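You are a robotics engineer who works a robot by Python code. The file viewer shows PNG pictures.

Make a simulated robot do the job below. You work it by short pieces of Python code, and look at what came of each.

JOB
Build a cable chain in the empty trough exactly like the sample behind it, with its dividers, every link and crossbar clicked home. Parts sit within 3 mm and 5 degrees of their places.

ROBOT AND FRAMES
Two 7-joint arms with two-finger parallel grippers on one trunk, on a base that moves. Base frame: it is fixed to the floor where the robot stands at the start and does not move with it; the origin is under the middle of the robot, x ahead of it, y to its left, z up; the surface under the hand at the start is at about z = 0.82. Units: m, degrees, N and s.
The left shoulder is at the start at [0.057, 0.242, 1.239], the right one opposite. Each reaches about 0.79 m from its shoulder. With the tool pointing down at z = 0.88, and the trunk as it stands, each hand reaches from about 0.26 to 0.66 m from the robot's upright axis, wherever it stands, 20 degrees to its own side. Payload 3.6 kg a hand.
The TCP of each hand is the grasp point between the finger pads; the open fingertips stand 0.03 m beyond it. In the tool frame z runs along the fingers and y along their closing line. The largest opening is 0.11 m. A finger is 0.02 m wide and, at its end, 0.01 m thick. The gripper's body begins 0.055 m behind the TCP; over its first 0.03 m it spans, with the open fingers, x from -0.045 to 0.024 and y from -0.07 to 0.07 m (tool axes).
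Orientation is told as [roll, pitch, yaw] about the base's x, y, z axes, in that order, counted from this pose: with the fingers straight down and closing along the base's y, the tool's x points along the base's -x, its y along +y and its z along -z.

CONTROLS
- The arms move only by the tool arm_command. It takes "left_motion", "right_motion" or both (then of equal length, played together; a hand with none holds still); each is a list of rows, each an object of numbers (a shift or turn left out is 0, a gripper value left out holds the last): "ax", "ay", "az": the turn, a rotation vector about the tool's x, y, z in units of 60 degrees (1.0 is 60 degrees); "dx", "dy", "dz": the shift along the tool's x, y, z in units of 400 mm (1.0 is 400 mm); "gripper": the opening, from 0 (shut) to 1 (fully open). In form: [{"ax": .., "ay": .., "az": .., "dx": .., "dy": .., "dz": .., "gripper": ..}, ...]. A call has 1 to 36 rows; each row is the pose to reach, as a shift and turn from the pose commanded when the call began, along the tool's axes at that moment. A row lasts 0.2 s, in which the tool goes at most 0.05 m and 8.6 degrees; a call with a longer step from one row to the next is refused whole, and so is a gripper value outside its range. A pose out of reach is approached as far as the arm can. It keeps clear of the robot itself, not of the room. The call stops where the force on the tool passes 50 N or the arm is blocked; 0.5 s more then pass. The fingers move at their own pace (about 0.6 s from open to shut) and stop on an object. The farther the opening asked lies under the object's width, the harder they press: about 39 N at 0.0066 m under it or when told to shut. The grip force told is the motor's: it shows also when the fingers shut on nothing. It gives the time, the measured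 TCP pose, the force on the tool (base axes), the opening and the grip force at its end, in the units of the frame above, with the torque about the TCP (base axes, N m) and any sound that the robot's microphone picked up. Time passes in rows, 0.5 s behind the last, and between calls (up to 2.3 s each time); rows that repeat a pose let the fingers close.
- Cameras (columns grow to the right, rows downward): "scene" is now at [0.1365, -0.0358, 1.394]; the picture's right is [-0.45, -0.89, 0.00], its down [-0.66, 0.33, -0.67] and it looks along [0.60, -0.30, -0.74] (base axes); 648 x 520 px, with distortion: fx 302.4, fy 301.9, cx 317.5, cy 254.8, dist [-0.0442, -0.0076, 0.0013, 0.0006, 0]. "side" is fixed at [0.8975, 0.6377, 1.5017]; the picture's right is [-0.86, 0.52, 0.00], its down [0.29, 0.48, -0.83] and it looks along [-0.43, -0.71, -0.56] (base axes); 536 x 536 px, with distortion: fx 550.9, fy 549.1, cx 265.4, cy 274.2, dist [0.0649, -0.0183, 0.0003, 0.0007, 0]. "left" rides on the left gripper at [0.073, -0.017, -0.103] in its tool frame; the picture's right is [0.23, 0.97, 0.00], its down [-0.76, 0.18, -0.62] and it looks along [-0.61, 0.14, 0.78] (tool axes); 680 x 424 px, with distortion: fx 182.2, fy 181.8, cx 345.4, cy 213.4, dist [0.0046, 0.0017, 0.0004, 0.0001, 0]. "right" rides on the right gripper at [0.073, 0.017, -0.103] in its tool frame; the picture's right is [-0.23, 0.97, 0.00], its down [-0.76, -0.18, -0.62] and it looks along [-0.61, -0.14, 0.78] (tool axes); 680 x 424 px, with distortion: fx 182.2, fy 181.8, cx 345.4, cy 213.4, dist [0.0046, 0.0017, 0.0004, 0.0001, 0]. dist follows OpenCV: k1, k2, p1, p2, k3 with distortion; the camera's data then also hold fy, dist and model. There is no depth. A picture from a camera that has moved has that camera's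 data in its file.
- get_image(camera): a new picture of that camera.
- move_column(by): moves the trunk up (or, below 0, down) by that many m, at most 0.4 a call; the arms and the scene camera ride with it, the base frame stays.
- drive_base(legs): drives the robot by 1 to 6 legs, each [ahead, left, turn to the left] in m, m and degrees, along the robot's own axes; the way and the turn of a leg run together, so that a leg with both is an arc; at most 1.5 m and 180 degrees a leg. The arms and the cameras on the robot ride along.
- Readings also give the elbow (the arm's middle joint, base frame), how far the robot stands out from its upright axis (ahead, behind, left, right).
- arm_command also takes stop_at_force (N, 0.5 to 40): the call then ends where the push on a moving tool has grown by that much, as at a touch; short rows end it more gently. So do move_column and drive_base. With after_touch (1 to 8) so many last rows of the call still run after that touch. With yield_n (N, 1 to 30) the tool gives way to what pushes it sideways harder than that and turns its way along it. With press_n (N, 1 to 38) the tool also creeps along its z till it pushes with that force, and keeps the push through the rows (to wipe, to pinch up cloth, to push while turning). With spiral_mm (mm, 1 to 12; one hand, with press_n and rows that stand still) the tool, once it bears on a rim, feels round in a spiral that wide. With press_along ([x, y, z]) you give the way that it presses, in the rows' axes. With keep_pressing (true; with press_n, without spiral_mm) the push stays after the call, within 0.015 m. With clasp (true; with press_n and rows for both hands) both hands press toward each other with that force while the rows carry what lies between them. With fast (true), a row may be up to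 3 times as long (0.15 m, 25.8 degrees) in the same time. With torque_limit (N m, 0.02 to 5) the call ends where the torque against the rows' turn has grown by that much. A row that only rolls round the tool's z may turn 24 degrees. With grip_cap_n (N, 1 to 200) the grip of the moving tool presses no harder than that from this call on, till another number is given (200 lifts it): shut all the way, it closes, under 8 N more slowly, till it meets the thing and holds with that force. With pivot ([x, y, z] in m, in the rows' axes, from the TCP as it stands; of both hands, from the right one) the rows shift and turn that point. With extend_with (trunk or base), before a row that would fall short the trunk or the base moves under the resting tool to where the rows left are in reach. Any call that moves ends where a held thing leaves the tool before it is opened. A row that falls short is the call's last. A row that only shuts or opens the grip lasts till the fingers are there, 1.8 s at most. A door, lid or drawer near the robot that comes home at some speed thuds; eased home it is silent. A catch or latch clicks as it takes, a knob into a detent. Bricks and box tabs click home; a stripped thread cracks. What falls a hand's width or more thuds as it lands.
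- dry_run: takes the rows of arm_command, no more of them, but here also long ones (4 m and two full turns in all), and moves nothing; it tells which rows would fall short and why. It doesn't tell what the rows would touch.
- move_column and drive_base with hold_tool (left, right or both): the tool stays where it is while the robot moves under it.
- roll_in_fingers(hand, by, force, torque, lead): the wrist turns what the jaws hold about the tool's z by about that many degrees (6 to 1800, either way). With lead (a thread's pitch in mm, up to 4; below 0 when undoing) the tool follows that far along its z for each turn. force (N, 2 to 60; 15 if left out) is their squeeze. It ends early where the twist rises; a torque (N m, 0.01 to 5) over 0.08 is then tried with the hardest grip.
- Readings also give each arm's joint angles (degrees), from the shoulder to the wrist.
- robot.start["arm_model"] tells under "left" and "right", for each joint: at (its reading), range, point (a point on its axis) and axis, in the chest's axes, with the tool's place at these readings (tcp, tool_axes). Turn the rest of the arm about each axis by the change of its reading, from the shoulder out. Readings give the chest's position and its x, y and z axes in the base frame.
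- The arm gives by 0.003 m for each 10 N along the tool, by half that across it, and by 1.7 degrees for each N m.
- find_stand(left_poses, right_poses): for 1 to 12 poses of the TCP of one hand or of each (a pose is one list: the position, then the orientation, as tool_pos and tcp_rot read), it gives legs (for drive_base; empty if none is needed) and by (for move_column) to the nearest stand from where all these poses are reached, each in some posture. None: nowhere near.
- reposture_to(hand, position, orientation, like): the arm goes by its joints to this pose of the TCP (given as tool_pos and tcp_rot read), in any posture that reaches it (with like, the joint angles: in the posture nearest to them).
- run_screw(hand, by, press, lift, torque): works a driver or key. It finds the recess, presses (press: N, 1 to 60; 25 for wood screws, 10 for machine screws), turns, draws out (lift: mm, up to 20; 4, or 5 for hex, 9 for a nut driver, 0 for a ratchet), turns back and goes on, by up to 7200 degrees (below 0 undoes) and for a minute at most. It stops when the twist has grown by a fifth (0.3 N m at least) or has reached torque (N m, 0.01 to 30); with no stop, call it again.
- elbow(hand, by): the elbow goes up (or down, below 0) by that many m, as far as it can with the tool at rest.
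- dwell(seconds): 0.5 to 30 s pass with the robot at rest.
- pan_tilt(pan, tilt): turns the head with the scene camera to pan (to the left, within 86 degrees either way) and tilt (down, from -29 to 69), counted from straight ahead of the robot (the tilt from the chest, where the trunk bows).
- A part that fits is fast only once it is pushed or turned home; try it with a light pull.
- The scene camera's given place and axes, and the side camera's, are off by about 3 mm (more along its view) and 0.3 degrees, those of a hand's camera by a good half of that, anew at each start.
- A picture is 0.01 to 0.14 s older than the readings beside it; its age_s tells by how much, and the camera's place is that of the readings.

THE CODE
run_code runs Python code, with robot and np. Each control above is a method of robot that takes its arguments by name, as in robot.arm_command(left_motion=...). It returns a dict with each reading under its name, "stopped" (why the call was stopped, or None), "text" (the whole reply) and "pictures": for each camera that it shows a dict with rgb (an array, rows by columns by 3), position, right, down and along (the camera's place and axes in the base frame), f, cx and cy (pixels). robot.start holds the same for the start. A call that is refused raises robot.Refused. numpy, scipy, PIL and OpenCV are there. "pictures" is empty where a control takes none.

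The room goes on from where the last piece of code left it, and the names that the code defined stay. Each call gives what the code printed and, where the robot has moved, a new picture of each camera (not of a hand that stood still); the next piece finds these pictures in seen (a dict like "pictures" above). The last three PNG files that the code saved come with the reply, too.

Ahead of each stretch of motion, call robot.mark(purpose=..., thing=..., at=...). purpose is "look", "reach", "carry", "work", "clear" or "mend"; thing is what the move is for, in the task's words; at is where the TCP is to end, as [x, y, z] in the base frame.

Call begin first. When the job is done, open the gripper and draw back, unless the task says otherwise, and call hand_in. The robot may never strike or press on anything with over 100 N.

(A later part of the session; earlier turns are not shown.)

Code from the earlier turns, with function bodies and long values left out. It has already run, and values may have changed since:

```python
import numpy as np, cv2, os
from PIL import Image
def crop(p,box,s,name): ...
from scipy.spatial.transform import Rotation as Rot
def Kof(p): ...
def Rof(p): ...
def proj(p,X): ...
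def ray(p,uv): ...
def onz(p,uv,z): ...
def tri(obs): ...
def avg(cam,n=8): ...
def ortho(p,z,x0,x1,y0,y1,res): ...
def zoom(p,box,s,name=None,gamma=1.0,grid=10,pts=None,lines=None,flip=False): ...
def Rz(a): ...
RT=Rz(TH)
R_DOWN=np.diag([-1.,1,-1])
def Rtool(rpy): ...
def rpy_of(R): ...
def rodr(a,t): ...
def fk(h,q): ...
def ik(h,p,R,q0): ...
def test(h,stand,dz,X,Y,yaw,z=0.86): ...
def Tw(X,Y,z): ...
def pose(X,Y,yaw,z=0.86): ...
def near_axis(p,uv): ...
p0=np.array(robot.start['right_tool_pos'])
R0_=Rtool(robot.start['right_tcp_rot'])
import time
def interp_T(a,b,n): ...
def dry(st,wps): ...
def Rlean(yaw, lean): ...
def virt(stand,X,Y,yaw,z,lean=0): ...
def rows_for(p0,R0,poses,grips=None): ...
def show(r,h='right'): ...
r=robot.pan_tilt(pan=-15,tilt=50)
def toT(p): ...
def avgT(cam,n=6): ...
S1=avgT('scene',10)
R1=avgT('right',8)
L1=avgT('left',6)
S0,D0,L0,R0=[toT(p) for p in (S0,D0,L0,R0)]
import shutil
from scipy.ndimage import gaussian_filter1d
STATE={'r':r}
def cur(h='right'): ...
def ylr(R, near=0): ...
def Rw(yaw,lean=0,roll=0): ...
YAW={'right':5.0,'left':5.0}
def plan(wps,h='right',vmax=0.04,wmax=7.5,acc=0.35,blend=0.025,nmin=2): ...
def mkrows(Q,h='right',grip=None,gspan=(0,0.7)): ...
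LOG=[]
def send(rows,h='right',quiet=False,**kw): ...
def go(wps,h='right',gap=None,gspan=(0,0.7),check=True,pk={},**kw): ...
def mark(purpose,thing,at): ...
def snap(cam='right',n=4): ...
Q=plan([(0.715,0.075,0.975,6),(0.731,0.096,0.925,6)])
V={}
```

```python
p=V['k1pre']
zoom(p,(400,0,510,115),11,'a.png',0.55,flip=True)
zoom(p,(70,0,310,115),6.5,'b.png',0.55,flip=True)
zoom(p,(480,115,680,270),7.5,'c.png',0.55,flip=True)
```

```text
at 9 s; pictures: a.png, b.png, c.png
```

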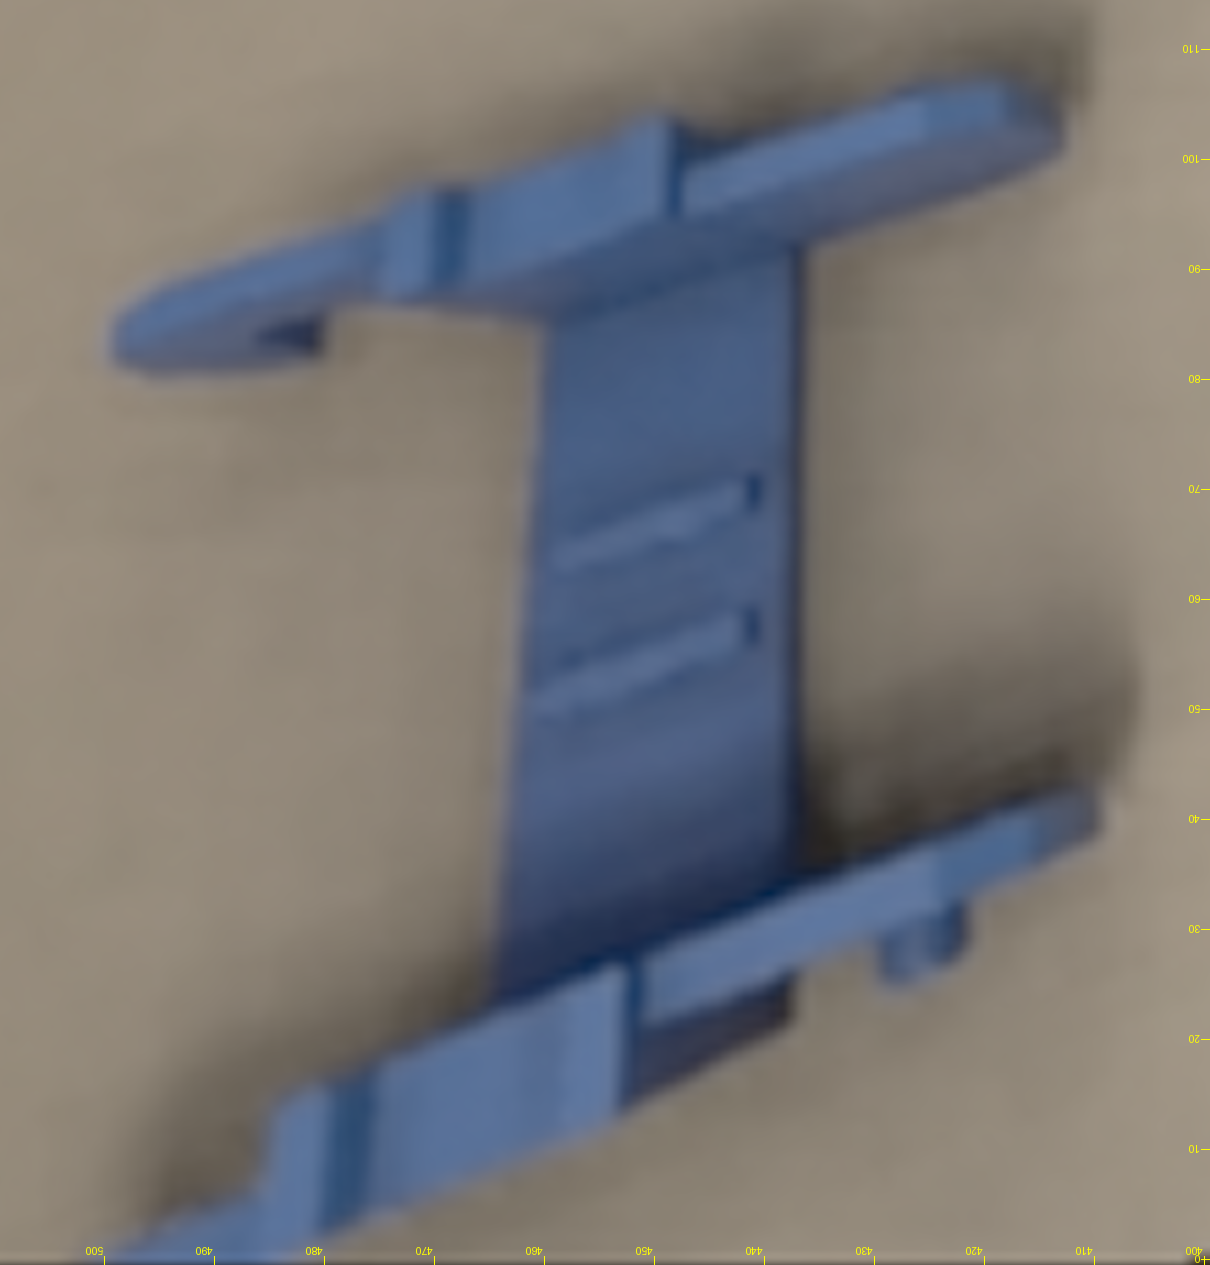

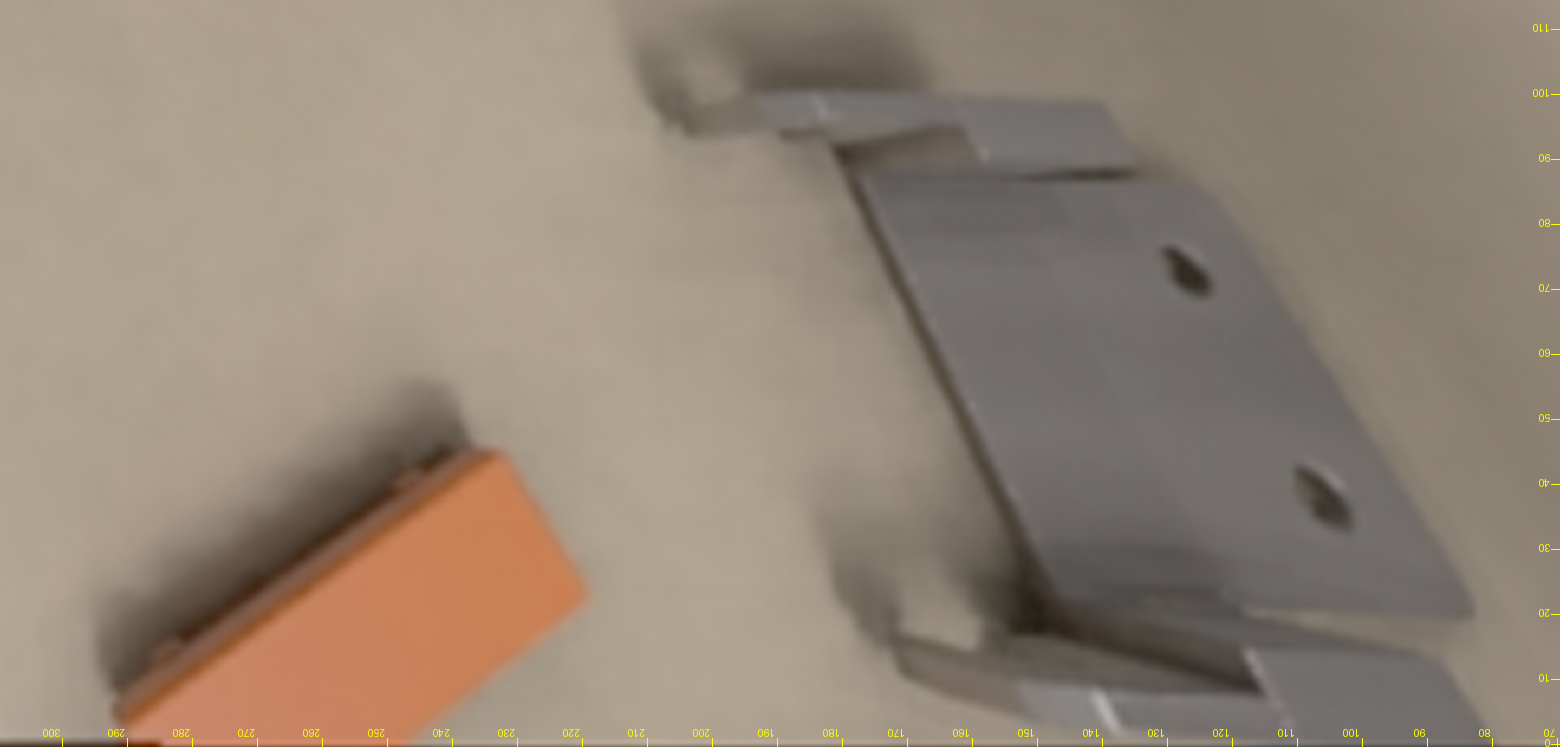

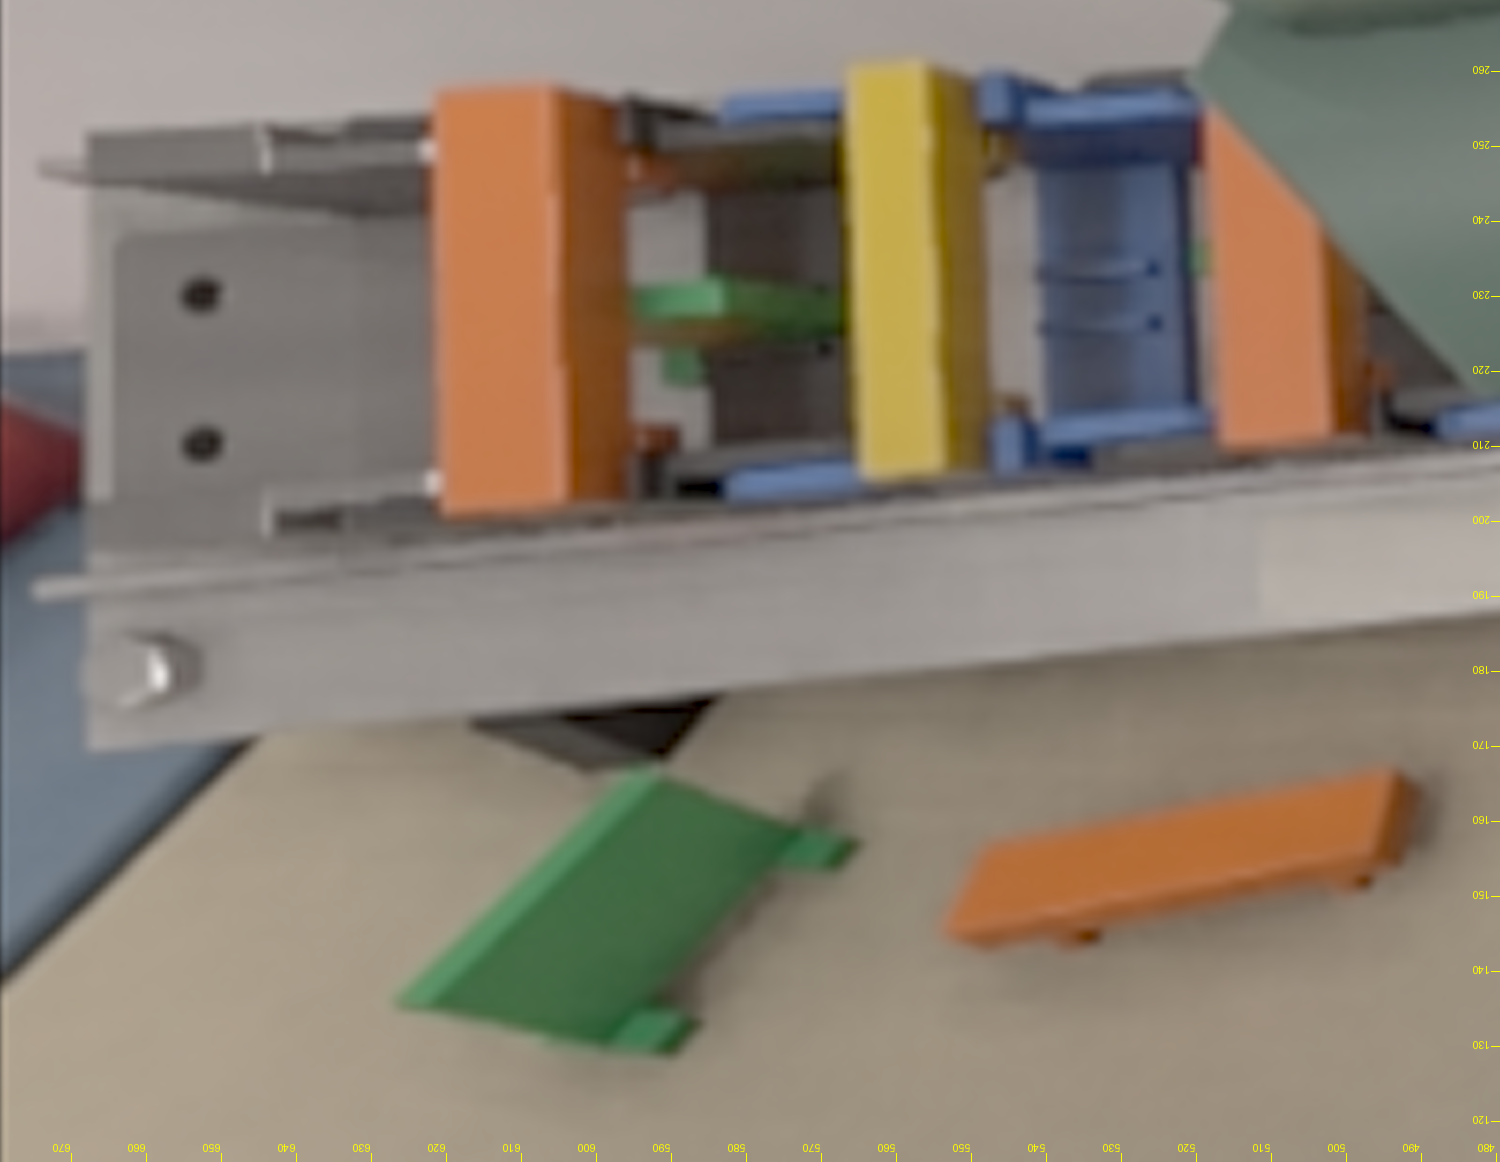

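```python
src=r'''
import numpy as np, cv2
from scipy.ndimage import map_coordinates
PERM={'y':(0,2,1),'z':(0,1,2),'x':(1,2,0)}
class Model:
    def __init__(s,prisms):
        s.pr=prisms; V=[];E=[];n0=0
        for ax,poly,lo,hi in prisms:
            poly=np.asarray(poly,float); n=len(poly); v=np.zeros((2*n,3)); a,b,c=PERM[ax]
            v[:n,a]=v[n:,a]=poly[:,0]; v[:n,b]=v[n:,b]=poly[:,1]; v[:n,c]=lo; v[n:,c]=hi
            V.append(v); i=np.arange(n); j=(i+1)%n
            E.append(np.c_[i,j]+n0);E.append(np.c_[i,j]+n0+n);E.append(np.c_[i,i+n]+n0); n0+=2*n
        s.V=np.concatenate(V); s.E=np.concatenate(E)
    def cast(s,o,d):
        T=np.full(len(d),np.inf); N=np.zeros((len(d),3))
        with np.errstate(all='ignore'):
          for ax,poly,lo,hi in s.pr:
            lo,hi=min(lo,hi),max(lo,hi)
            a,b,c=PERM[ax]; A=np.asarray(poly,float); B=np.roll(A,-1,0); e=B-A
            den=d[:,a,None]*e[:,1]-d[:,b,None]*e[:,0]; w0=A[:,0]-o[a]; w1=A[:,1]-o[b]
            t=(w0*e[:,1]-w1*e[:,0])/den; u=(w0*d[:,b,None]-w1*d[:,a,None])/den
            z=o[c]+t*d[:,c,None]; ok=(u>=0)&(u<=1)&(z>=lo)&(z<=hi)&(t>0); t=np.where(ok,t,np.inf)
            k=t.argmin(1); tm=t[np.arange(len(d)),k]; m=tm<T
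            if m.any():
                nn=np.zeros((m.sum(),3)); ee=e[k[m]]; nn[:,a]=ee[:,1]; nn[:,b]=-ee[:,0]; N[m]=nn/np.linalg.norm(nn,axis=1)[:,None]; T[m]=tm[m]
            zc=hi if o[c]>hi else lo
            t=(zc-o[c])/d[:,c]; x=o[a]+t*d[:,a]; y=o[b]+t*d[:,b]
            cr=((A[:,1]>y[:,None])!=(B[:,1]>y[:,None]))&(x[:,None]<A[:,0]+(y[:,None]-A[:,1])*e[:,0]/e[:,1])
            m=(cr.sum(1)%2==1)&(t>0)&(t<T); T[m]=t[m]; N[m]=0; N[m,c]=1
        N*=-np.sign((N*d).sum(1))[:,None]
        return T,N
def rect(x0,x1,y0,y1): return [(x0,y0),(x1,y0),(x1,y1),(x0,y1)]
def circ(x,y,r,n=12): return [(x+r*np.cos(a),y+r*np.sin(a)) for a in np.arange(n)*2*np.pi/n]
def hookpoly(D,x0):
    h=D['Hp']; c=D['P']/2; xe=D['xh']; s=D['slot']; zp=D['zp']
    return [(x0,0),(c-s-D['sch'],0),(c-s,.004),(c-s,zp),(c-s*.71,zp+s*.71),(c,zp+s),(c+s*.71,zp+s*.71),(c+s,zp),(c+s,.004),(c+s+D['sch'],D['hb']),
       (xe-.003,D['hb']+.0015),(xe,zp-D['he']),(xe,zp+D['he']),(xe-D['h1x'],h-D['h1z']),(xe-D['h2x'],h),(x0,h)]
def tongue(D,x0):
    h=D['Hp']; xe=-D['xt']; zp=D['zp']
    return [(x0,0),(x0,h),(xe+D['t2x'],h),(xe+D['t1x'],h-D['t1z']),(xe,zp+D['te']),(xe,zp-D['te']),(xe+D['t1x'],D['t1z']),(xe+D['t2x'],0)]
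def link(D):
    m=D['m']; pr=[]
    blk=[(-m,0),(m,0),(m,D['Hl']),(D['l1'],D['Hl']),(D['l2'],D['Hs']),(-D['l2'],D['Hs']),(-D['l1'],D['Hl']),(-m,D['Hl'])]
    for s in(1,-1):
        pr+=[('y',blk,s*D['wi'],s*D['wo']),('y',hookpoly(D,m-1e-4),s*D['wh'],s*D['wo']),('y',tongue(D,-m+1e-4),s*D['wi'],s*D['wt']),
             ('y',circ(-D['P']/2,D['zp'],D['rp'],10),s*(D['wt']-1e-4),s*D['wp']),('z',rect(-D['rx'],D['rx'],s*D['r0'],s*D['r1']),D['fh']-1e-4,D['rh'])]
    pr.append(('z',rect(-D['fx'],D['fx'],-D['wi']-1e-4,D['wi']+1e-4),0,D['fh']))
    return Model(pr)
def brk(D,hook):
    pr=[]; sg=1 if hook else -1; k='e' if hook else 'f'
    x1=D[k+'x1']; x0=D[k+'x0']
    for s in(1,-1):
        pr.append(('y',rect(-sg*x0,sg*x1,0,D['eH']),s*D['wi'],s*D['wo']))
        if hook: pr.append(('y',hookpoly(D,x1-1e-4),s*D['wh'],s*D['wo']))
        else: pr+=[('y',tongue(D,-x1+1e-4),s*D['wi'],s*D['wt']),('y',circ(-D['P']/2,D['zp'],D['rp'],10),s*(D['wt']-1e-4),s*D['wp'])]
    L=D[k+'L'];w=D['ew'];c=.0015
    pr.append(('z',[(sg*D[k+'x2'],-w),(sg*D[k+'x2'],w),(-sg*(L-c),w),(-sg*L,w-c),(-sg*L,-w+c),(-sg*(L-c),-w)],0,D['efh']))
    return Model(pr)
def bar(D,k):
    w=D[k+'w']; pr=[('z',rect(-w,w,-D['bl'],D['bl']),D['b0'],D['b1'])]
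    for s in(1,-1): pr.append(('z',rect(-D[k+'t'],D[k+'t'],s*D['bt0'],s*D['bt1']),0,D['b0']+1e-4))
    return Model(pr)
def divider(D):
    pr=[('y',rect(-D['dl'],D['dl'],D['d0'],D['d1']),-D['dt'],D['dt'])]
    for s in(1,-1): pr.append(('z',rect(s*D['df0'],s*D['df1'],-D['dfw'],D['dfw']),0,D['dfh']))
    return Model(pr)
def trough(D):
    # origin: fixed bracket's frame; x toward the bracket, y toward the robot; z=0 the floor of the trough
    pr=[('z',rect(-D['TL'],D['T0'],-D['Tf'],D['Tn']),-D['Th'],0)]
    for s in(1,-1): pr.append(('z',rect(-D['RL'],D['R0'],s*D['Ri'],s*D['Ro']),-1e-4,D['Rh']))
    return Model(pr)
def fingers(gap):
    pr=[('z',rect(-.045,.0245,-.062,.062),-.13,-.0545)]
    for s in(1,-1):
        g=gap/2; pr.append(('x',[(s*(g-.001),.031),(s*(g+.011),.031),(s*(g+.012),.009),(s*(g+.018),.006),(s*(g+.019),-.06),(s*(g-.001),-.06)],-.0115,.0115))
    return Model(pr)
MK={'link':link,'end':lambda D:brk(D,True),'fix':lambda D:brk(D,False),'obar':lambda D:bar(D,'o'),'ybar':lambda D:bar(D,'y'),'div':divider,'trough':trough}
'''
open('mdl.py','w').write(src); exec(src)
DIM=dict(P=.046,wi=.0215,wt=.0245,wh=.025,wo=.028,wp=.0275,m=.0095,Hp=.026,Hs=.026,Hl=.028,l1=.008,l2=.0065,zp=.013,rp=.0035,slot=.004,sch=.001,hb=.001,xh=.0355,he=.003,h1x=.0035,h1z=.0035,h2x=.009,
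 xt=.0355,te=.004,t1x=.0035,t1z=.003,t2x=.009,fx=.009,fh=.003,rx=.007,r0=.0025,r1=.004,rh=.0045,
 ex0=.009,ex1=.0095,ex2=.0095,eL=.038,ew=.0215,eH=.027,efh=.003,fx0=.009,fx1=.0095,fx2=.0095,fL=.038,
 ow=.0065,yw=.0045,ot=.005,yt=.0035,bl=.028,b0=.006,b1=.012,bt0=.018,bt1=.021,
 dl=.015,d0=.004,d1=.026,dt=.002,df0=.0105,df1=.0155,dfw=.007,dfh=.004,
 TL=.415,T0=.046,Tf=.037,Tn=.054,Th=.003,RL=.412,R0=.043,Ri=.029,Ro=.031,Rh=.006,ZT=.823)
def o2T(u,v): return 0.92-v*.0005,0.48-u*.0005
OBJ={'k1':['link',.731,.096,6],'k2':['link',.746,-.064,97],'k3':['link',.763,-.186,203],'k4':['link',.506,-.226,-68],
'b1':['link',.667,.197,101],'b2':['link',.528,-.088,117],'b3':['link',.641,-.236,101],'end':['end',.633,-.058,84],
'g1':['div',.752,.360,-8],'g2':['div',.738,.173,38],'g3':['div',.581,.186,-42],'g4':['div',.819,-.069,-45],
'o1':['obar',.755,.291,6],'o2':['obar',.615,.299,95],'o3':['obar',.617,.044,18],'o4':['obar',.729,.027,85],
'y1':['ybar',.571,.109,0],'y2':['ybar',.849,-.134,-3],'y3':['ybar',.758,-.267,92],'fix':['fix',.494,.395,90],'trough':['trough',.494,.395,90]}
MOD={k:f(DIM) for k,f in MK.items()}
def objpose(name,OB=None,D=None):
    OB=OB or OBJ; D=D or DIM; o=OB['fix' if name=='trough' else name]
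    z=D['ZT']+(D['Th'] if name in('fix','trough') else 0)
    return np.array([o[1],o[2],z]),Rz(o[3])
def rays(p,uv):
    x=(uv[:,0]-p['cx'])/p['f']; y=(uv[:,1]-p['cy'])/p['fy']; x0,y0=x.copy(),y.copy(); k1,k2,p1,p2,k3=p['dist']
    for i in range(8):
        r2=x*x+y*y; d=1+k1*r2+k2*r2*r2; x,y=(x0-2*p1*x*y-p2*(r2+2*x*x))/d,(y0-p1*(r2+2*y*y)-2*p2*x*y)/d
    d=np.c_[x,y,np.ones(len(x))]@Rof(p); return d/np.linalg.norm(d,axis=1)[:,None]
def castall(p,uv,scene):
    d=rays(p,uv); T=np.full(len(d),np.inf); N=np.zeros((len(d),3)); I=np.full(len(d),-1)
    for i,(M,t,R) in enumerate(scene):
        o=R.T@(p['position']-t); dd=d@R; lo=M.V.min(0)-1e-4; hi=M.V.max(0)+1e-4
        with np.errstate(all='ignore'):
            a=(lo-o)/dd; b=(hi-o)/dd; m=np.minimum(a,b).max(1)<=np.maximum(a,b).min(1)
        if not m.any(): continue
        idx=np.where(m)[0]; tt,n=M.cast(o,dd[idx]); k=tt<T[idx]; idx=idx[k]; T[idx]=tt[k]; N[idx]=n[k]@R.T; I[idx]=i
    return T,N,I
def samples(p,M,t,R,others=(),step=1.3,crease=35):
    W=M.V@R.T+t; uv=proj(p,W); H,Wd=p['rgb'].shape[:2]
    a,b=M.E.T; L=np.linalg.norm(uv[a]-uv[b],axis=1); ok=(uv[a,0]>-900)&(uv[b,0]>-900)&(L>0.7)&(L<2500)
    n=np.where(ok,np.minimum(np.maximum(1,np.round(L/step)),120),0).astype(int); ei=np.repeat(np.arange(len(a)),n)
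    if len(ei)==0: return None
    fr=np.concatenate([(np.arange(k)+.5)/k for k in n if k]); A=a[ei];B=b[ei]
    X=W[A]*(1-fr[:,None])+W[B]*fr[:,None]; u=proj(p,X); dv=(W[B]-W[A]); tg=proj(p,X+dv/np.linalg.norm(dv,axis=1)[:,None]*1e-4)-u
    tg/=np.linalg.norm(tg,axis=1)[:,None]+1e-12; nr=np.c_[-tg[:,1],tg[:,0]]
    k=(u[:,0]>4)&(u[:,0]<Wd-5)&(u[:,1]>4)&(u[:,1]<H-5)
    if not k.any(): return None
    A,B,fr,X,u,nr=[z[k] for z in(A,B,fr,X,u,nr)]
    sc=[(M,t,R)]+list(others); dist=np.linalg.norm(X-p['position'],axis=1); e=0.04
    T1,N1,I1=castall(p,u+e*nr,sc); T2,N2,I2=castall(p,u-e*nr,sc); tol=0.0006+dist*0.001
    vis=(np.minimum(T1,T2)>dist-tol)&((np.abs(T1-dist)<tol)&(I1==0)|(np.abs(T2-dist)<tol)&(I2==0))
    with np.errstate(all='ignore'): jump=np.abs(T1-T2)>2*tol
    sil=(I1!=I2); real=sil|jump|((N1*N2).sum(1)<np.cos(np.radians(crease)))
    k=vis&real
    return dict(A=A[k],B=B[k],fr=fr[k],u=u[k],n=nr[k],sil=sil[k],X=X[k],I1=I1[k],I2=I2[k])
def scene_of(names,p=None):
    sc={k:(MOD[OBJ[k][0]],)+objpose(k) for k in names}
    if p is not None and p.get('cam')=='right' and 'tcp' in p: sc['fing']=(fingers(p.get('gap',.11)),p['tcp'],p['Rt'])
    return sc
def overlay(p,sc,names,box,s,fn,gamma=.6,flip=None):
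    pts=[]
    for k in names:
        S=samples(p,*sc[k],[v for j,v in sc.items() if j!=k],step=.8)
        if S: pts+=list(S['u'])
    return zoom(p,box,s,fn,gamma,pts=pts,flip=(p['cam'] in('left','right')) if flip is None else flip)
p=V['k1pre']; sc=scene_of(OBJ,p)
overlay(p,sc,OBJ,(260,0,520,200),6,'a.png')
overlay(p,sc,OBJ,(40,0,310,255),5,'b.png')
overlay(D0,scene_of(OBJ),OBJ,(70,215,330,490),5,'c.png');
```

```text
at 9 s; pictures: a.png, b.png, c.png
```

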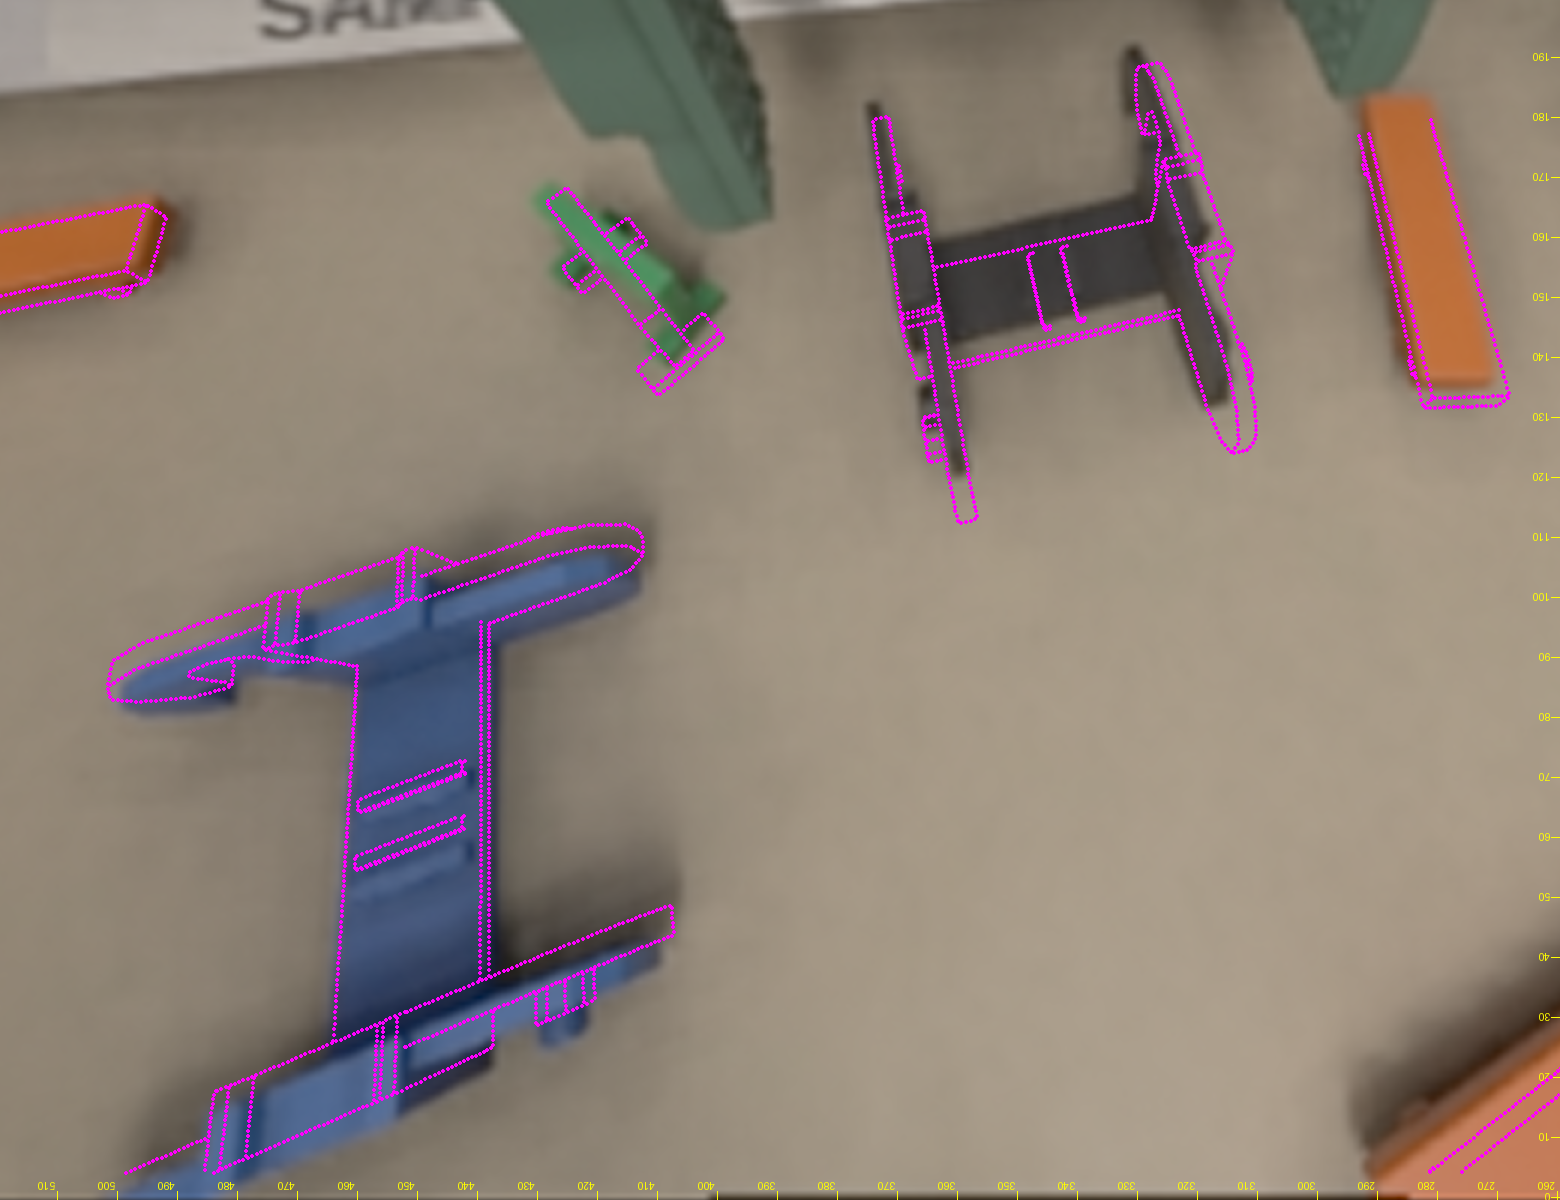

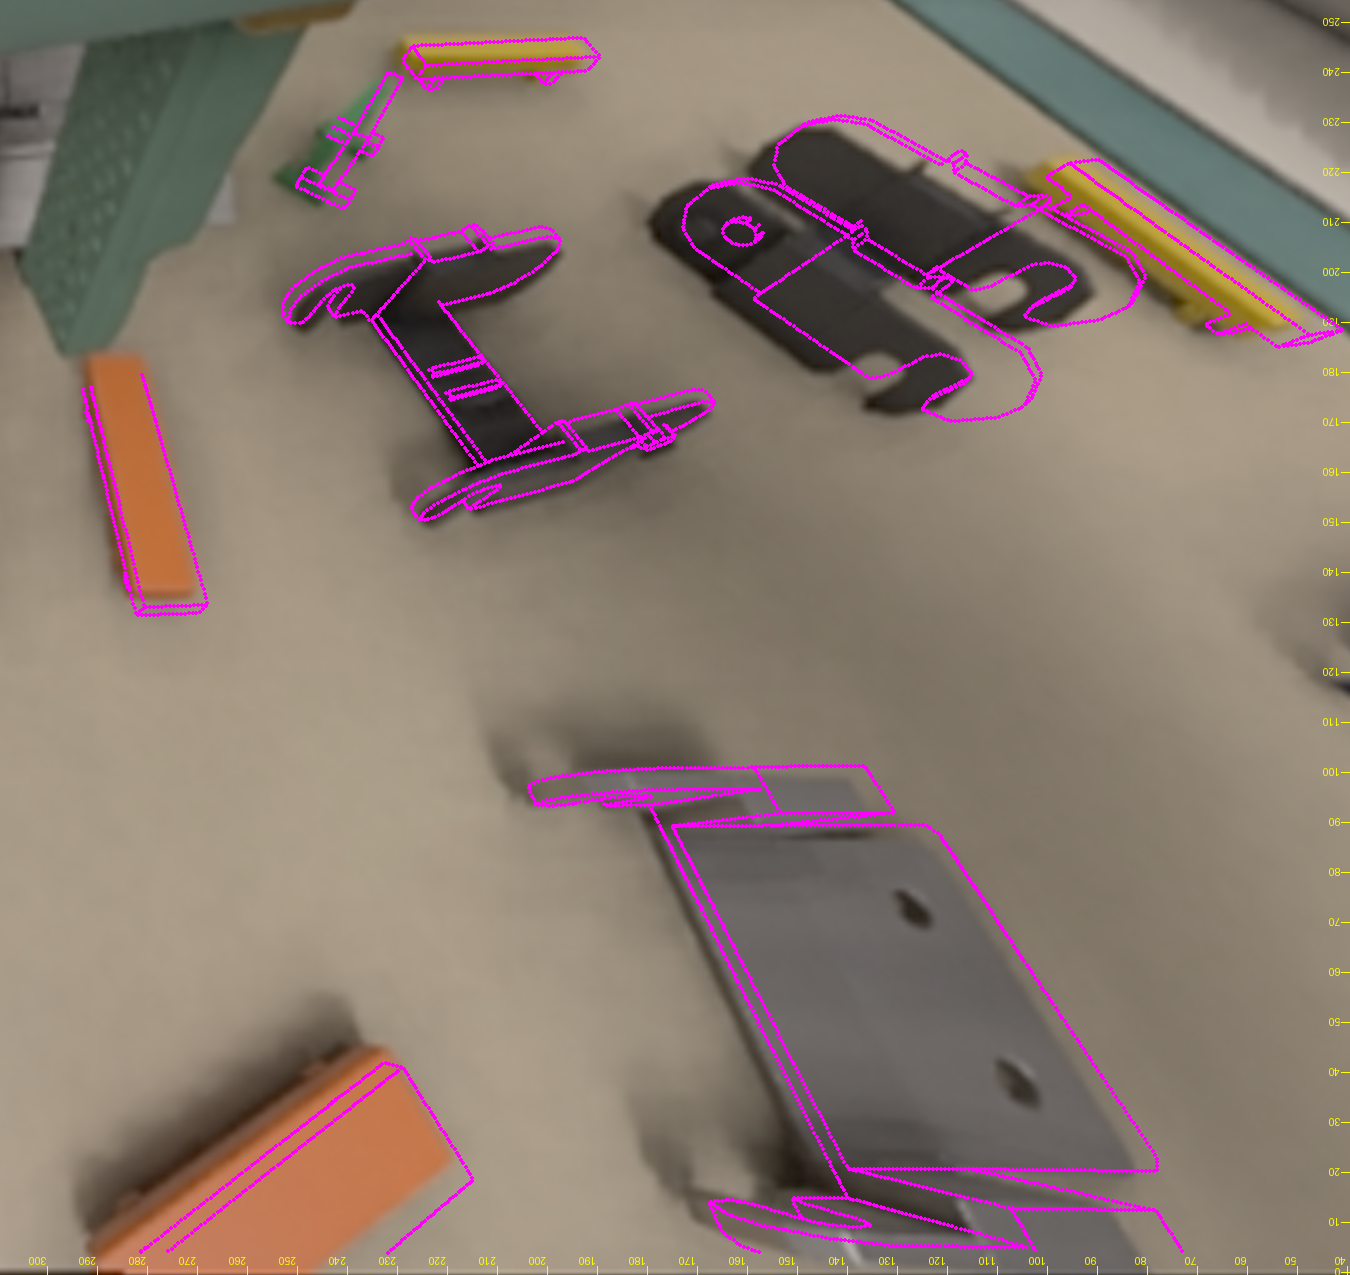

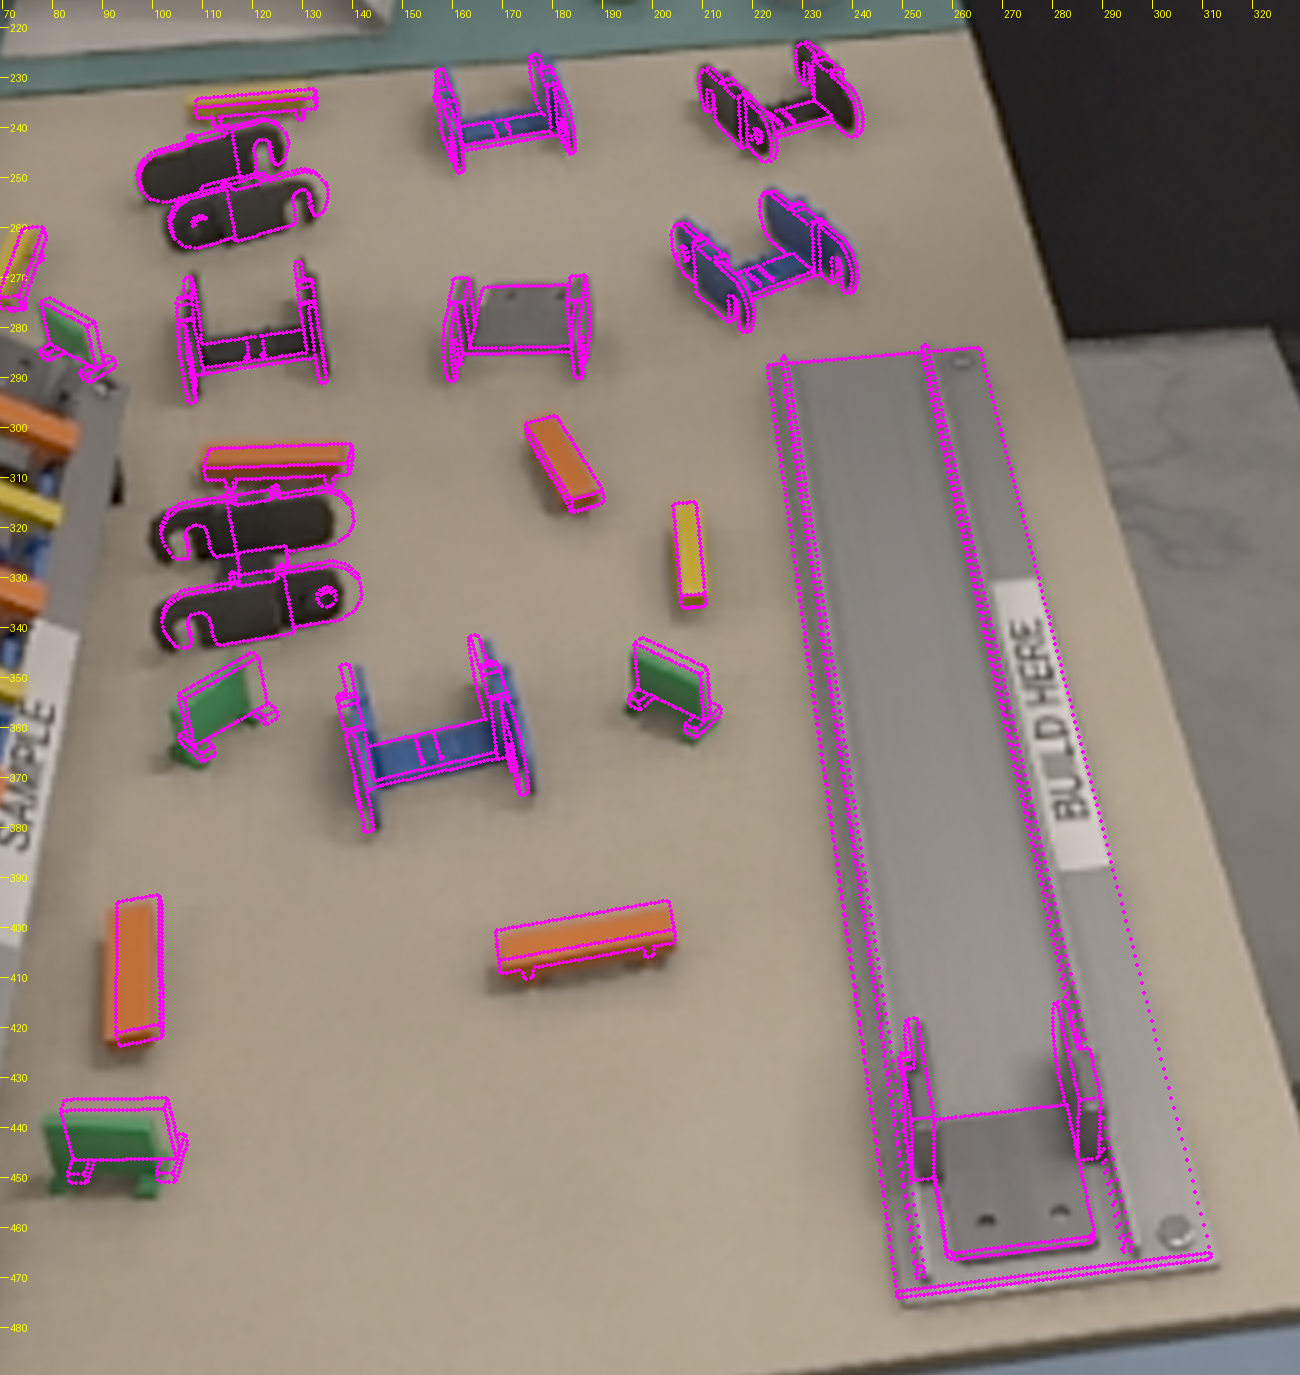

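```python
src2=r'''
COLW={'k':(-.33,-.34,-.33),'b':(-.8,0,.6),'g':(-.8,.6,0),'o':(.7,-.4,-.5),'y':(.3,.4,-.9),'e':(-.8,0,.6),'f':(-.33,-.34,-.33),'t':(-.7,0,.7)}
def measure(p,S,col,rng=2.0,polar=False,sig=None):
    img=p['f32']; ts=np.arange(-rng-1,rng+1.01,.25); n=S['n']; tg=np.c_[-n[:,1],n[:,0]]
    if 'spl' not in p:
        from scipy.ndimage import spline_filter
        p['spl']=[spline_filter(img[...,c].astype(float),3) for c in range(3)]
    prof=0
    for o,w in((-.6,.3),(0,.4),(.6,.3)):
        q=S['u'][:,None]+n[:,None]*ts[None,:,None]+o*tg[:,None]
        prof=prof+w*np.stack([map_coordinates(p['spl'][c],[q[...,1],q[...,0]],order=3,prefilter=False,mode='nearest') for c in range(3)],-1)
    g=(prof[:,4:]-prof[:,:-4]); tt=ts[2:-2]
    if polar:
        sg=np.where(S['I1']==0,1,-1); m=(g@np.array(COLW[col]))*sg[:,None]; m=np.where(S['sil'][:,None],m,np.linalg.norm(g,axis=2)*.6)
    else: m=np.linalg.norm(g,axis=2)*.6
    pk=np.zeros_like(m,bool); pk[:,1:-1]=(m[:,1:-1]>=m[:,:-2])&(m[:,1:-1]>m[:,2:])
    sig=sig or rng*.7
    sc=np.where(pk,m*np.exp(-tt**2/(2*sig**2)),-1); k=np.clip(sc.argmax(1),1,len(tt)-2); i=np.arange(len(k))
    a,b,c=m[i,k-1],m[i,k],m[i,k+1]; off=tt[k]+.25*np.clip(.5*(a-c)/np.minimum(a-2*b+c,-1e-9),-1,1)
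    w=np.where(sc[i,k]>0,np.clip((b-2.0)/14,0,1),0)
    return off,w
def camfix(p,e):
    # e: shift in camera axes (m), turn in camera axes (rad)
    q=dict(p); R=Rof(p); q['position']=p['position']+R.T@e[:3]; R2=Rot.from_rotvec(e[3:]).as_matrix().T@R
    q['right'],q['down'],q['along']=R2; return q
'''
exec(src2)
import copy
CAL={c:np.zeros(6) for c in('scene','side','left','right')}
VIEWS={'S0':S0,'S1':S1,'D0':D0,'L0':L0,'L1':L1,'R0':R0,'R1':R1,'k1pre':V['k1pre']}
for k in('L0','L1'): 
    VIEWS[k]['tcp']=None
VE={k:np.zeros(6) for k in VIEWS}
ALL=list(OBJ)
SEE={'S0':ALL,'S1':ALL,'D0':[k for k in ALL if k not in('g4',)],'L0':['o1','o2','b1','g2','g3','k1','y1','o3','o4'],'L1':['g1','o1','g2','o2','b1','k1'],'R0':['k2','k3','k4','b2','b3','y1','y3','g3','o2','trough'],
 'R1':[k for k in ALL if k not in('fix',)],'k1pre':[k for k in ALL if k not in('fix','trough')]}
def cam(vn,CAL_=None,VE_=None):
    p=VIEWS[vn]; measure_init(p); return camfix(p,(CAL_ or CAL)[p['cam']]+(VE_ or VE)[vn])
def measure_init(p):
    if 'spl' not in p:
        from scipy.ndimage import spline_filter
        p['spl']=[spline_filter(p['f32'][...,c].astype(float),3) for c in range(3)]
def collect(rng,polar,silonly,views=None,step=1.5):
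    obs=[]
    for vn in views or VIEWS:
        p=cam(vn); sc=scene_of(ALL,p)
        for k in SEE[vn]:
            S=samples(p,*sc[k],[v for j,v in sc.items() if j!=k and not(k=='fix' and j=='trough' and False)],step=step)
            if S is None or len(S['u'])<5: continue
            off,w=measure(p,S,k[0],rng,polar)
            m=(w>0.05)&(S['sil'] if silonly else True)
            if m.sum()<4: continue
            obs.append(dict(v=vn,k=k,A=S['A'][m],B=S['B'][m],fr=S['fr'][m][:,None],n=S['n'][m],t=(S['u']+off[:,None]*S['n'])[m],w=np.sqrt(w[m])))
    return obs
def bundle(obs,dims,objs,cams,views,iters=3,scale=0.5,dprior=0.0015,DIM0=None,vsig=(.0003,.0012)):
    global MOD
    DIM0=DIM0 or dict(DIM)
    keys=[('d',k) for k in dims]+[('o',k,i) for k in objs for i in(1,2,3)]+[('c',c,i) for c in cams for i in range(6)]+[('v',v,i) for v in views for i in range(6)]
    def res_o(o,Vs,cs):
        Vv=Vs[OBJ[o['k']][0]]; t,R=objpose(o['k']); X=(Vv[o['A']]*(1-o['fr'])+Vv[o['B']]*o['fr'])@R.T+t
        return ((proj(cs[o['v']],X)-o['t'])*o['n']).sum(1)
    def add(key,d):
        if key[0]=='d': DIM[key[1]]+=d
        elif key[0]=='o': OBJ[key[1]][key[2]]+=d
        elif key[0]=='c': CAL[key[1]][key[2]]+=d
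        else: VE[key[1]][key[2]]+=d
    off=np.r_[0,np.cumsum([len(o['w']) for o in obs])]; w0=np.concatenate([o['w'] for o in obs])
    vs=set(o['v'] for o in obs)
    for it in range(iters):
        Vs={k:f(DIM).V for k,f in MK.items()}; cs={v:cam(v) for v in vs}
        r0=[res_o(o,Vs,cs) for o in obs]; r=np.concatenate(r0); J=np.zeros((len(r),len(keys))); pr=np.zeros(len(keys)); pv=np.zeros(len(keys))
        for j,key in enumerate(keys):
            h=1e-3 if key[0]=='o' and key[2]==3 else 1e-5
            add(key,h); V2,c2=Vs,cs
            if key[0]=='d':
                V2={k:f(DIM).V for k,f in MK.items()}; ch={k for k in V2 if np.abs(V2[k]-Vs[k]).max()>0}
                sel=[i for i,o in enumerate(obs) if key[1] in('ZT','Th') or OBJ[o['k']][0] in ch]; pr[j]=1/dprior; pv[j]=DIM[key[1]]-h-DIM0[key[1]]
            elif key[0]=='o': sel=[i for i,o in enumerate(obs) if o['k']==key[1] or(key[1]=='fix' and o['k']=='trough')]; pr[j]=1e-3 if key[2]==3 else 1
            else:
                c2={v:cam(v) for v in vs}
                if key[0]=='c':
                    sel=[i for i,o in enumerate(obs) if VIEWS[o['v']]['cam']==key[1]]; f=1 if key[1] in('scene','side') else .6
                    pr[j]=1/(f*(.003,.003,.005,.004,.004,.004)[key[2]]); pv[j]=CAL[key[1]][key[2]]-h
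                else: sel=[i for i,o in enumerate(obs) if o['v']==key[1]]; pr[j]=1/vsig[key[2]//3]; pv[j]=VE[key[1]][key[2]]-h
            for i in sel: J[off[i]:off[i+1],j]=(res_o(obs[i],V2,c2)-r0[i])/h
            add(key,-h)
        w=w0/np.sqrt(1+(r/scale)**2)/1.0
        A=np.r_[J*w[:,None],np.diag(pr)]; b=-np.r_[r*w,pr*pv]; s=np.linalg.norm(A,axis=0); H=(A/s).T@(A/s); dx=np.linalg.solve(H,(A/s).T@b)/s
        for key,d in zip(keys,dx): add(key,d)
    MOD={k:f(DIM) for k,f in MK.items()}
    return np.median(np.abs(r)),len(r),dict(zip(keys,np.sqrt(np.diag(np.linalg.inv(H)))/s))
DIM0=dict(DIM); objs=[k for k in ALL if k!='trough']
OBJ['k1'][1]+=.004; OBJ['k3'][2]+=.004; OBJ['b1'][1]-=.003
t=time.time()
for rng in(6,5,4):
    obs=collect(rng,True,True,step=2.0); print(bundle(obs,['ZT'],objs,list(CAL),[],iters=2,scale=1.5,DIM0=DIM0)[:2],time.time()-t)
print(DIM['ZT'],CAL)
```

```text
(np.float64(0.3711654323853262), 7886) 3.984694242477417
(np.float64(0.26280975014996744), 7847) 7.249945640563965
(np.float64(0.2590797873695412), 7814) 10.398780107498169
0.8206918847843222 {'scene': array([-0.0008,  0.0008, -0.004 ,  0.0018,  0.0022, -0.0048]), 'side': array([ 0.0021, -0.0023, -0.0002, -0.0034, -0.0027, -0.0001]), 'left': array([ 0.0019,  0.0016, -0.0052, -0.0016,  0.01  , -0.0017]), 'right': array([-0.001 ,  0.0014, -0.0025, -0.0032,  0.0032, -0.002 ])}
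at 9 s; pictures: none, as the robot has not moved
```

```python
dims=[k for k in DIM if k not in('P',)]
t=time.time()
for rng,polar,sil in((3,True,True),(2.5,True,True),(2,True,False),(1.5,True,False),(1.3,True,False)):
    obs=collect(rng,polar,sil,step=1.6); out=bundle(obs,dims,objs,list(CAL),list(VIEWS),iters=2,scale=rng/4,DIM0=DIM0); print(out[:2],time.time()-t)
print({k:round(v*1000,2) for k,v in DIM.items()}); print(CAL); print(VE)
for k,v in OBJ.items(): print(k,np.round(v[1:],4))
p=cam('k1pre'); sc=scene_of(OBJ,p)
overlay(p,sc,OBJ,(260,0,520,200),6,'a.png')
overlay(p,sc,OBJ,(40,0,310,255),5,'b.png')
overlay(cam('D0'),scene_of(OBJ),OBJ,(70,215,330,490),5,'c.png');
```

```text
(np.float64(0.13400842743858193), 9430) 5.929945945739746
(np.float64(0.12424652399363463), 9395) 11.556809663772583
(np.float64(0.2355374710906527), 20639) 17.677980661392212
(np.float64(0.227502437980714), 20662) 23.684638500213623
(np.float64(0.21378797745157896), 20542) 29.415757417678833
{'P': 46.0, 'wi': np.float64(21.09), 'wt': np.float64(24.22), 'wh': np.float64(24.86), 'wo': np.float64(27.9), 'wp': np.float64(27.61), 'm': np.float64(9.9), 'Hp': np.float64(25.38), 'Hs': np.float64(25.26), 'Hl': np.float64(28.33), 'l1': np.float64(9.23), 'l2': np.float64(8.34), 'zp': np.float64(12.18), 'rp': np.float64(3.45), 'slot': np.float64(3.83), 'sch': np.float64(1.61), 'hb': np.float64(0.45), 'xh': np.float64(34.51), 'he': np.float64(2.48), 'h1x': np.float64(1.72), 'h1z': np.float64(3.94), 'h2x': np.float64(8.25), 'xt': np.float64(34.18), 'te': np.float64(3.27), 't1x': np.float64(2.11), 't1z': np.float64(3.28), 't2x': np.float64(7.59), 'fx': np.float64(10.01), 'fh': np.float64(2.81), 'rx': np.float64(7.96), 'r0': np.float64(3.25), 'r1': np.float64(3.33), 'rh': np.float64(5.37), 'ex0': np.float64(9.76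), 'ex1': np.float64(10.18), 'ex2': np.float64(10.22), 'eL': np.float64(39.26), 'ew': np.float64(21.17), 'eH': np.float64(25.17), 'efh': np.float64(3.02), 'fx0': np.float64(9.77), 'fx1': np.float64(9.8), 'fx2': np.float64(10.6), 'fL': np.float64(38.88), 'ow': np.float64(6.74), 'yw': np.float64(4.78), 'ot': np.float64(5.33), 'yt': np.float64(3.71), 'bl': np.float64(27.74), 'b0': np.float64(6.25), 'b1': np.float64(11.85), 'bt0': np.float64(16.52), 'bt1': np.float64(20.98), 'dl': np.float64(15.72), 'd0': np.float64(3.84), 'd1': np.float64(24.49), 'dt': np.float64(2.32), 'df0': np.float64(10.56), 'df1': np.float64(15.99), 'dfw': np.float64(7.9), 'dfh': np.float64(2.31), 'TL': np.float64(416.26), 'T0': np.float64(48.07), 'Tf': np.float64(37.9), 'Tn': np.float64(54.48), 'Th': np.float64(3.28), 'RL': np.float64(411.88), 'R0': np.float64(42.86), 'Ri': np.float64(30.48), 'Ro': np.float64(30.6), 'Rh': np.float64(1.7), 'ZT': np.float64(821.29)}
{'scene': array([ 0.0005, -0.0008, -0.0042, -0.0004,  0.0004, -0.0031]), 'side': array([-0.0005, -0.0008,  0.0024, -0.0021, -0.0005,  0.0004]), 'left': array([ 0.0005,  0.0011,  0.0002, -0.0006,  0.0035, -0.0005]), 'right': array([-0.0002,  0.0016, -0.0019, -0.0009,  0.002 , -0.001 ])}
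{'S0': array([ 0.0001,  0.0001, -0.0003, -0.    ,  0.0002, -0.0005]), 'S1': array([-0.0001, -0.0001,  0.0003,  0.    , -0.0002,  0.0002]), 'D0': array([-0.    , -0.    ,  0.    , -0.0002, -0.    ,  0.    ]), 'L0': array([ 0.0001,  0.0001,  0.0001, -0.0007,  0.0016, -0.0006]), 'L1': array([-0.0001, -0.0001, -0.0001,  0.0006, -0.0008,  0.0005]), 'R0': array([-0.    ,  0.0001, -0.0001, -0.0007,  0.0009,  0.0001]), 'R1': array([ 0.0003, -0.    ,  0.0001, -0.0001,  0.0006,  0.0004]), 'k1pre': array([-0.0003, -0.0001, -0.    ,  0.0006, -0.001 , -0.0007])}
k1 [0.7373 0.0971 7.069 ]
k2 [ 0.7454 -0.0677 96.9844]
k3 [  0.766   -0.1807 199.2611]
k4 [  0.5085  -0.231  -68.2263]
b1 [ 0.6644  0.1972 99.8434]
b2 [  0.5282  -0.0923 116.504 ]
b3 [ 0.6417 -0.2406 99.441 ]
end [ 0.6325 -0.0586 82.1065]
g1 [  0.7578   0.3629 -12.0208]
g2 [ 0.7434  0.1751 50.1009]
g3 [  0.5833   0.1891 -41.1606]
g4 [  0.823   -0.068  -53.6825]
o1 [0.7584 0.2923 5.7862]
o2 [ 0.6154  0.3008 94.628 ]
o3 [ 0.6191  0.0426 17.2686]
o4 [ 0.7328  0.0244 82.6462]
y1 [ 0.5716  0.1086 -0.0752]
y2 [ 0.8561 -0.1369 -7.0497]
y3 [ 0.7635 -0.2707 93.1283]
fix [ 0.4935  0.396  90.1754]
trough [ 0.494  0.395 90.   ]
at 9 s; pictures: a.png, b.png, c.png
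```

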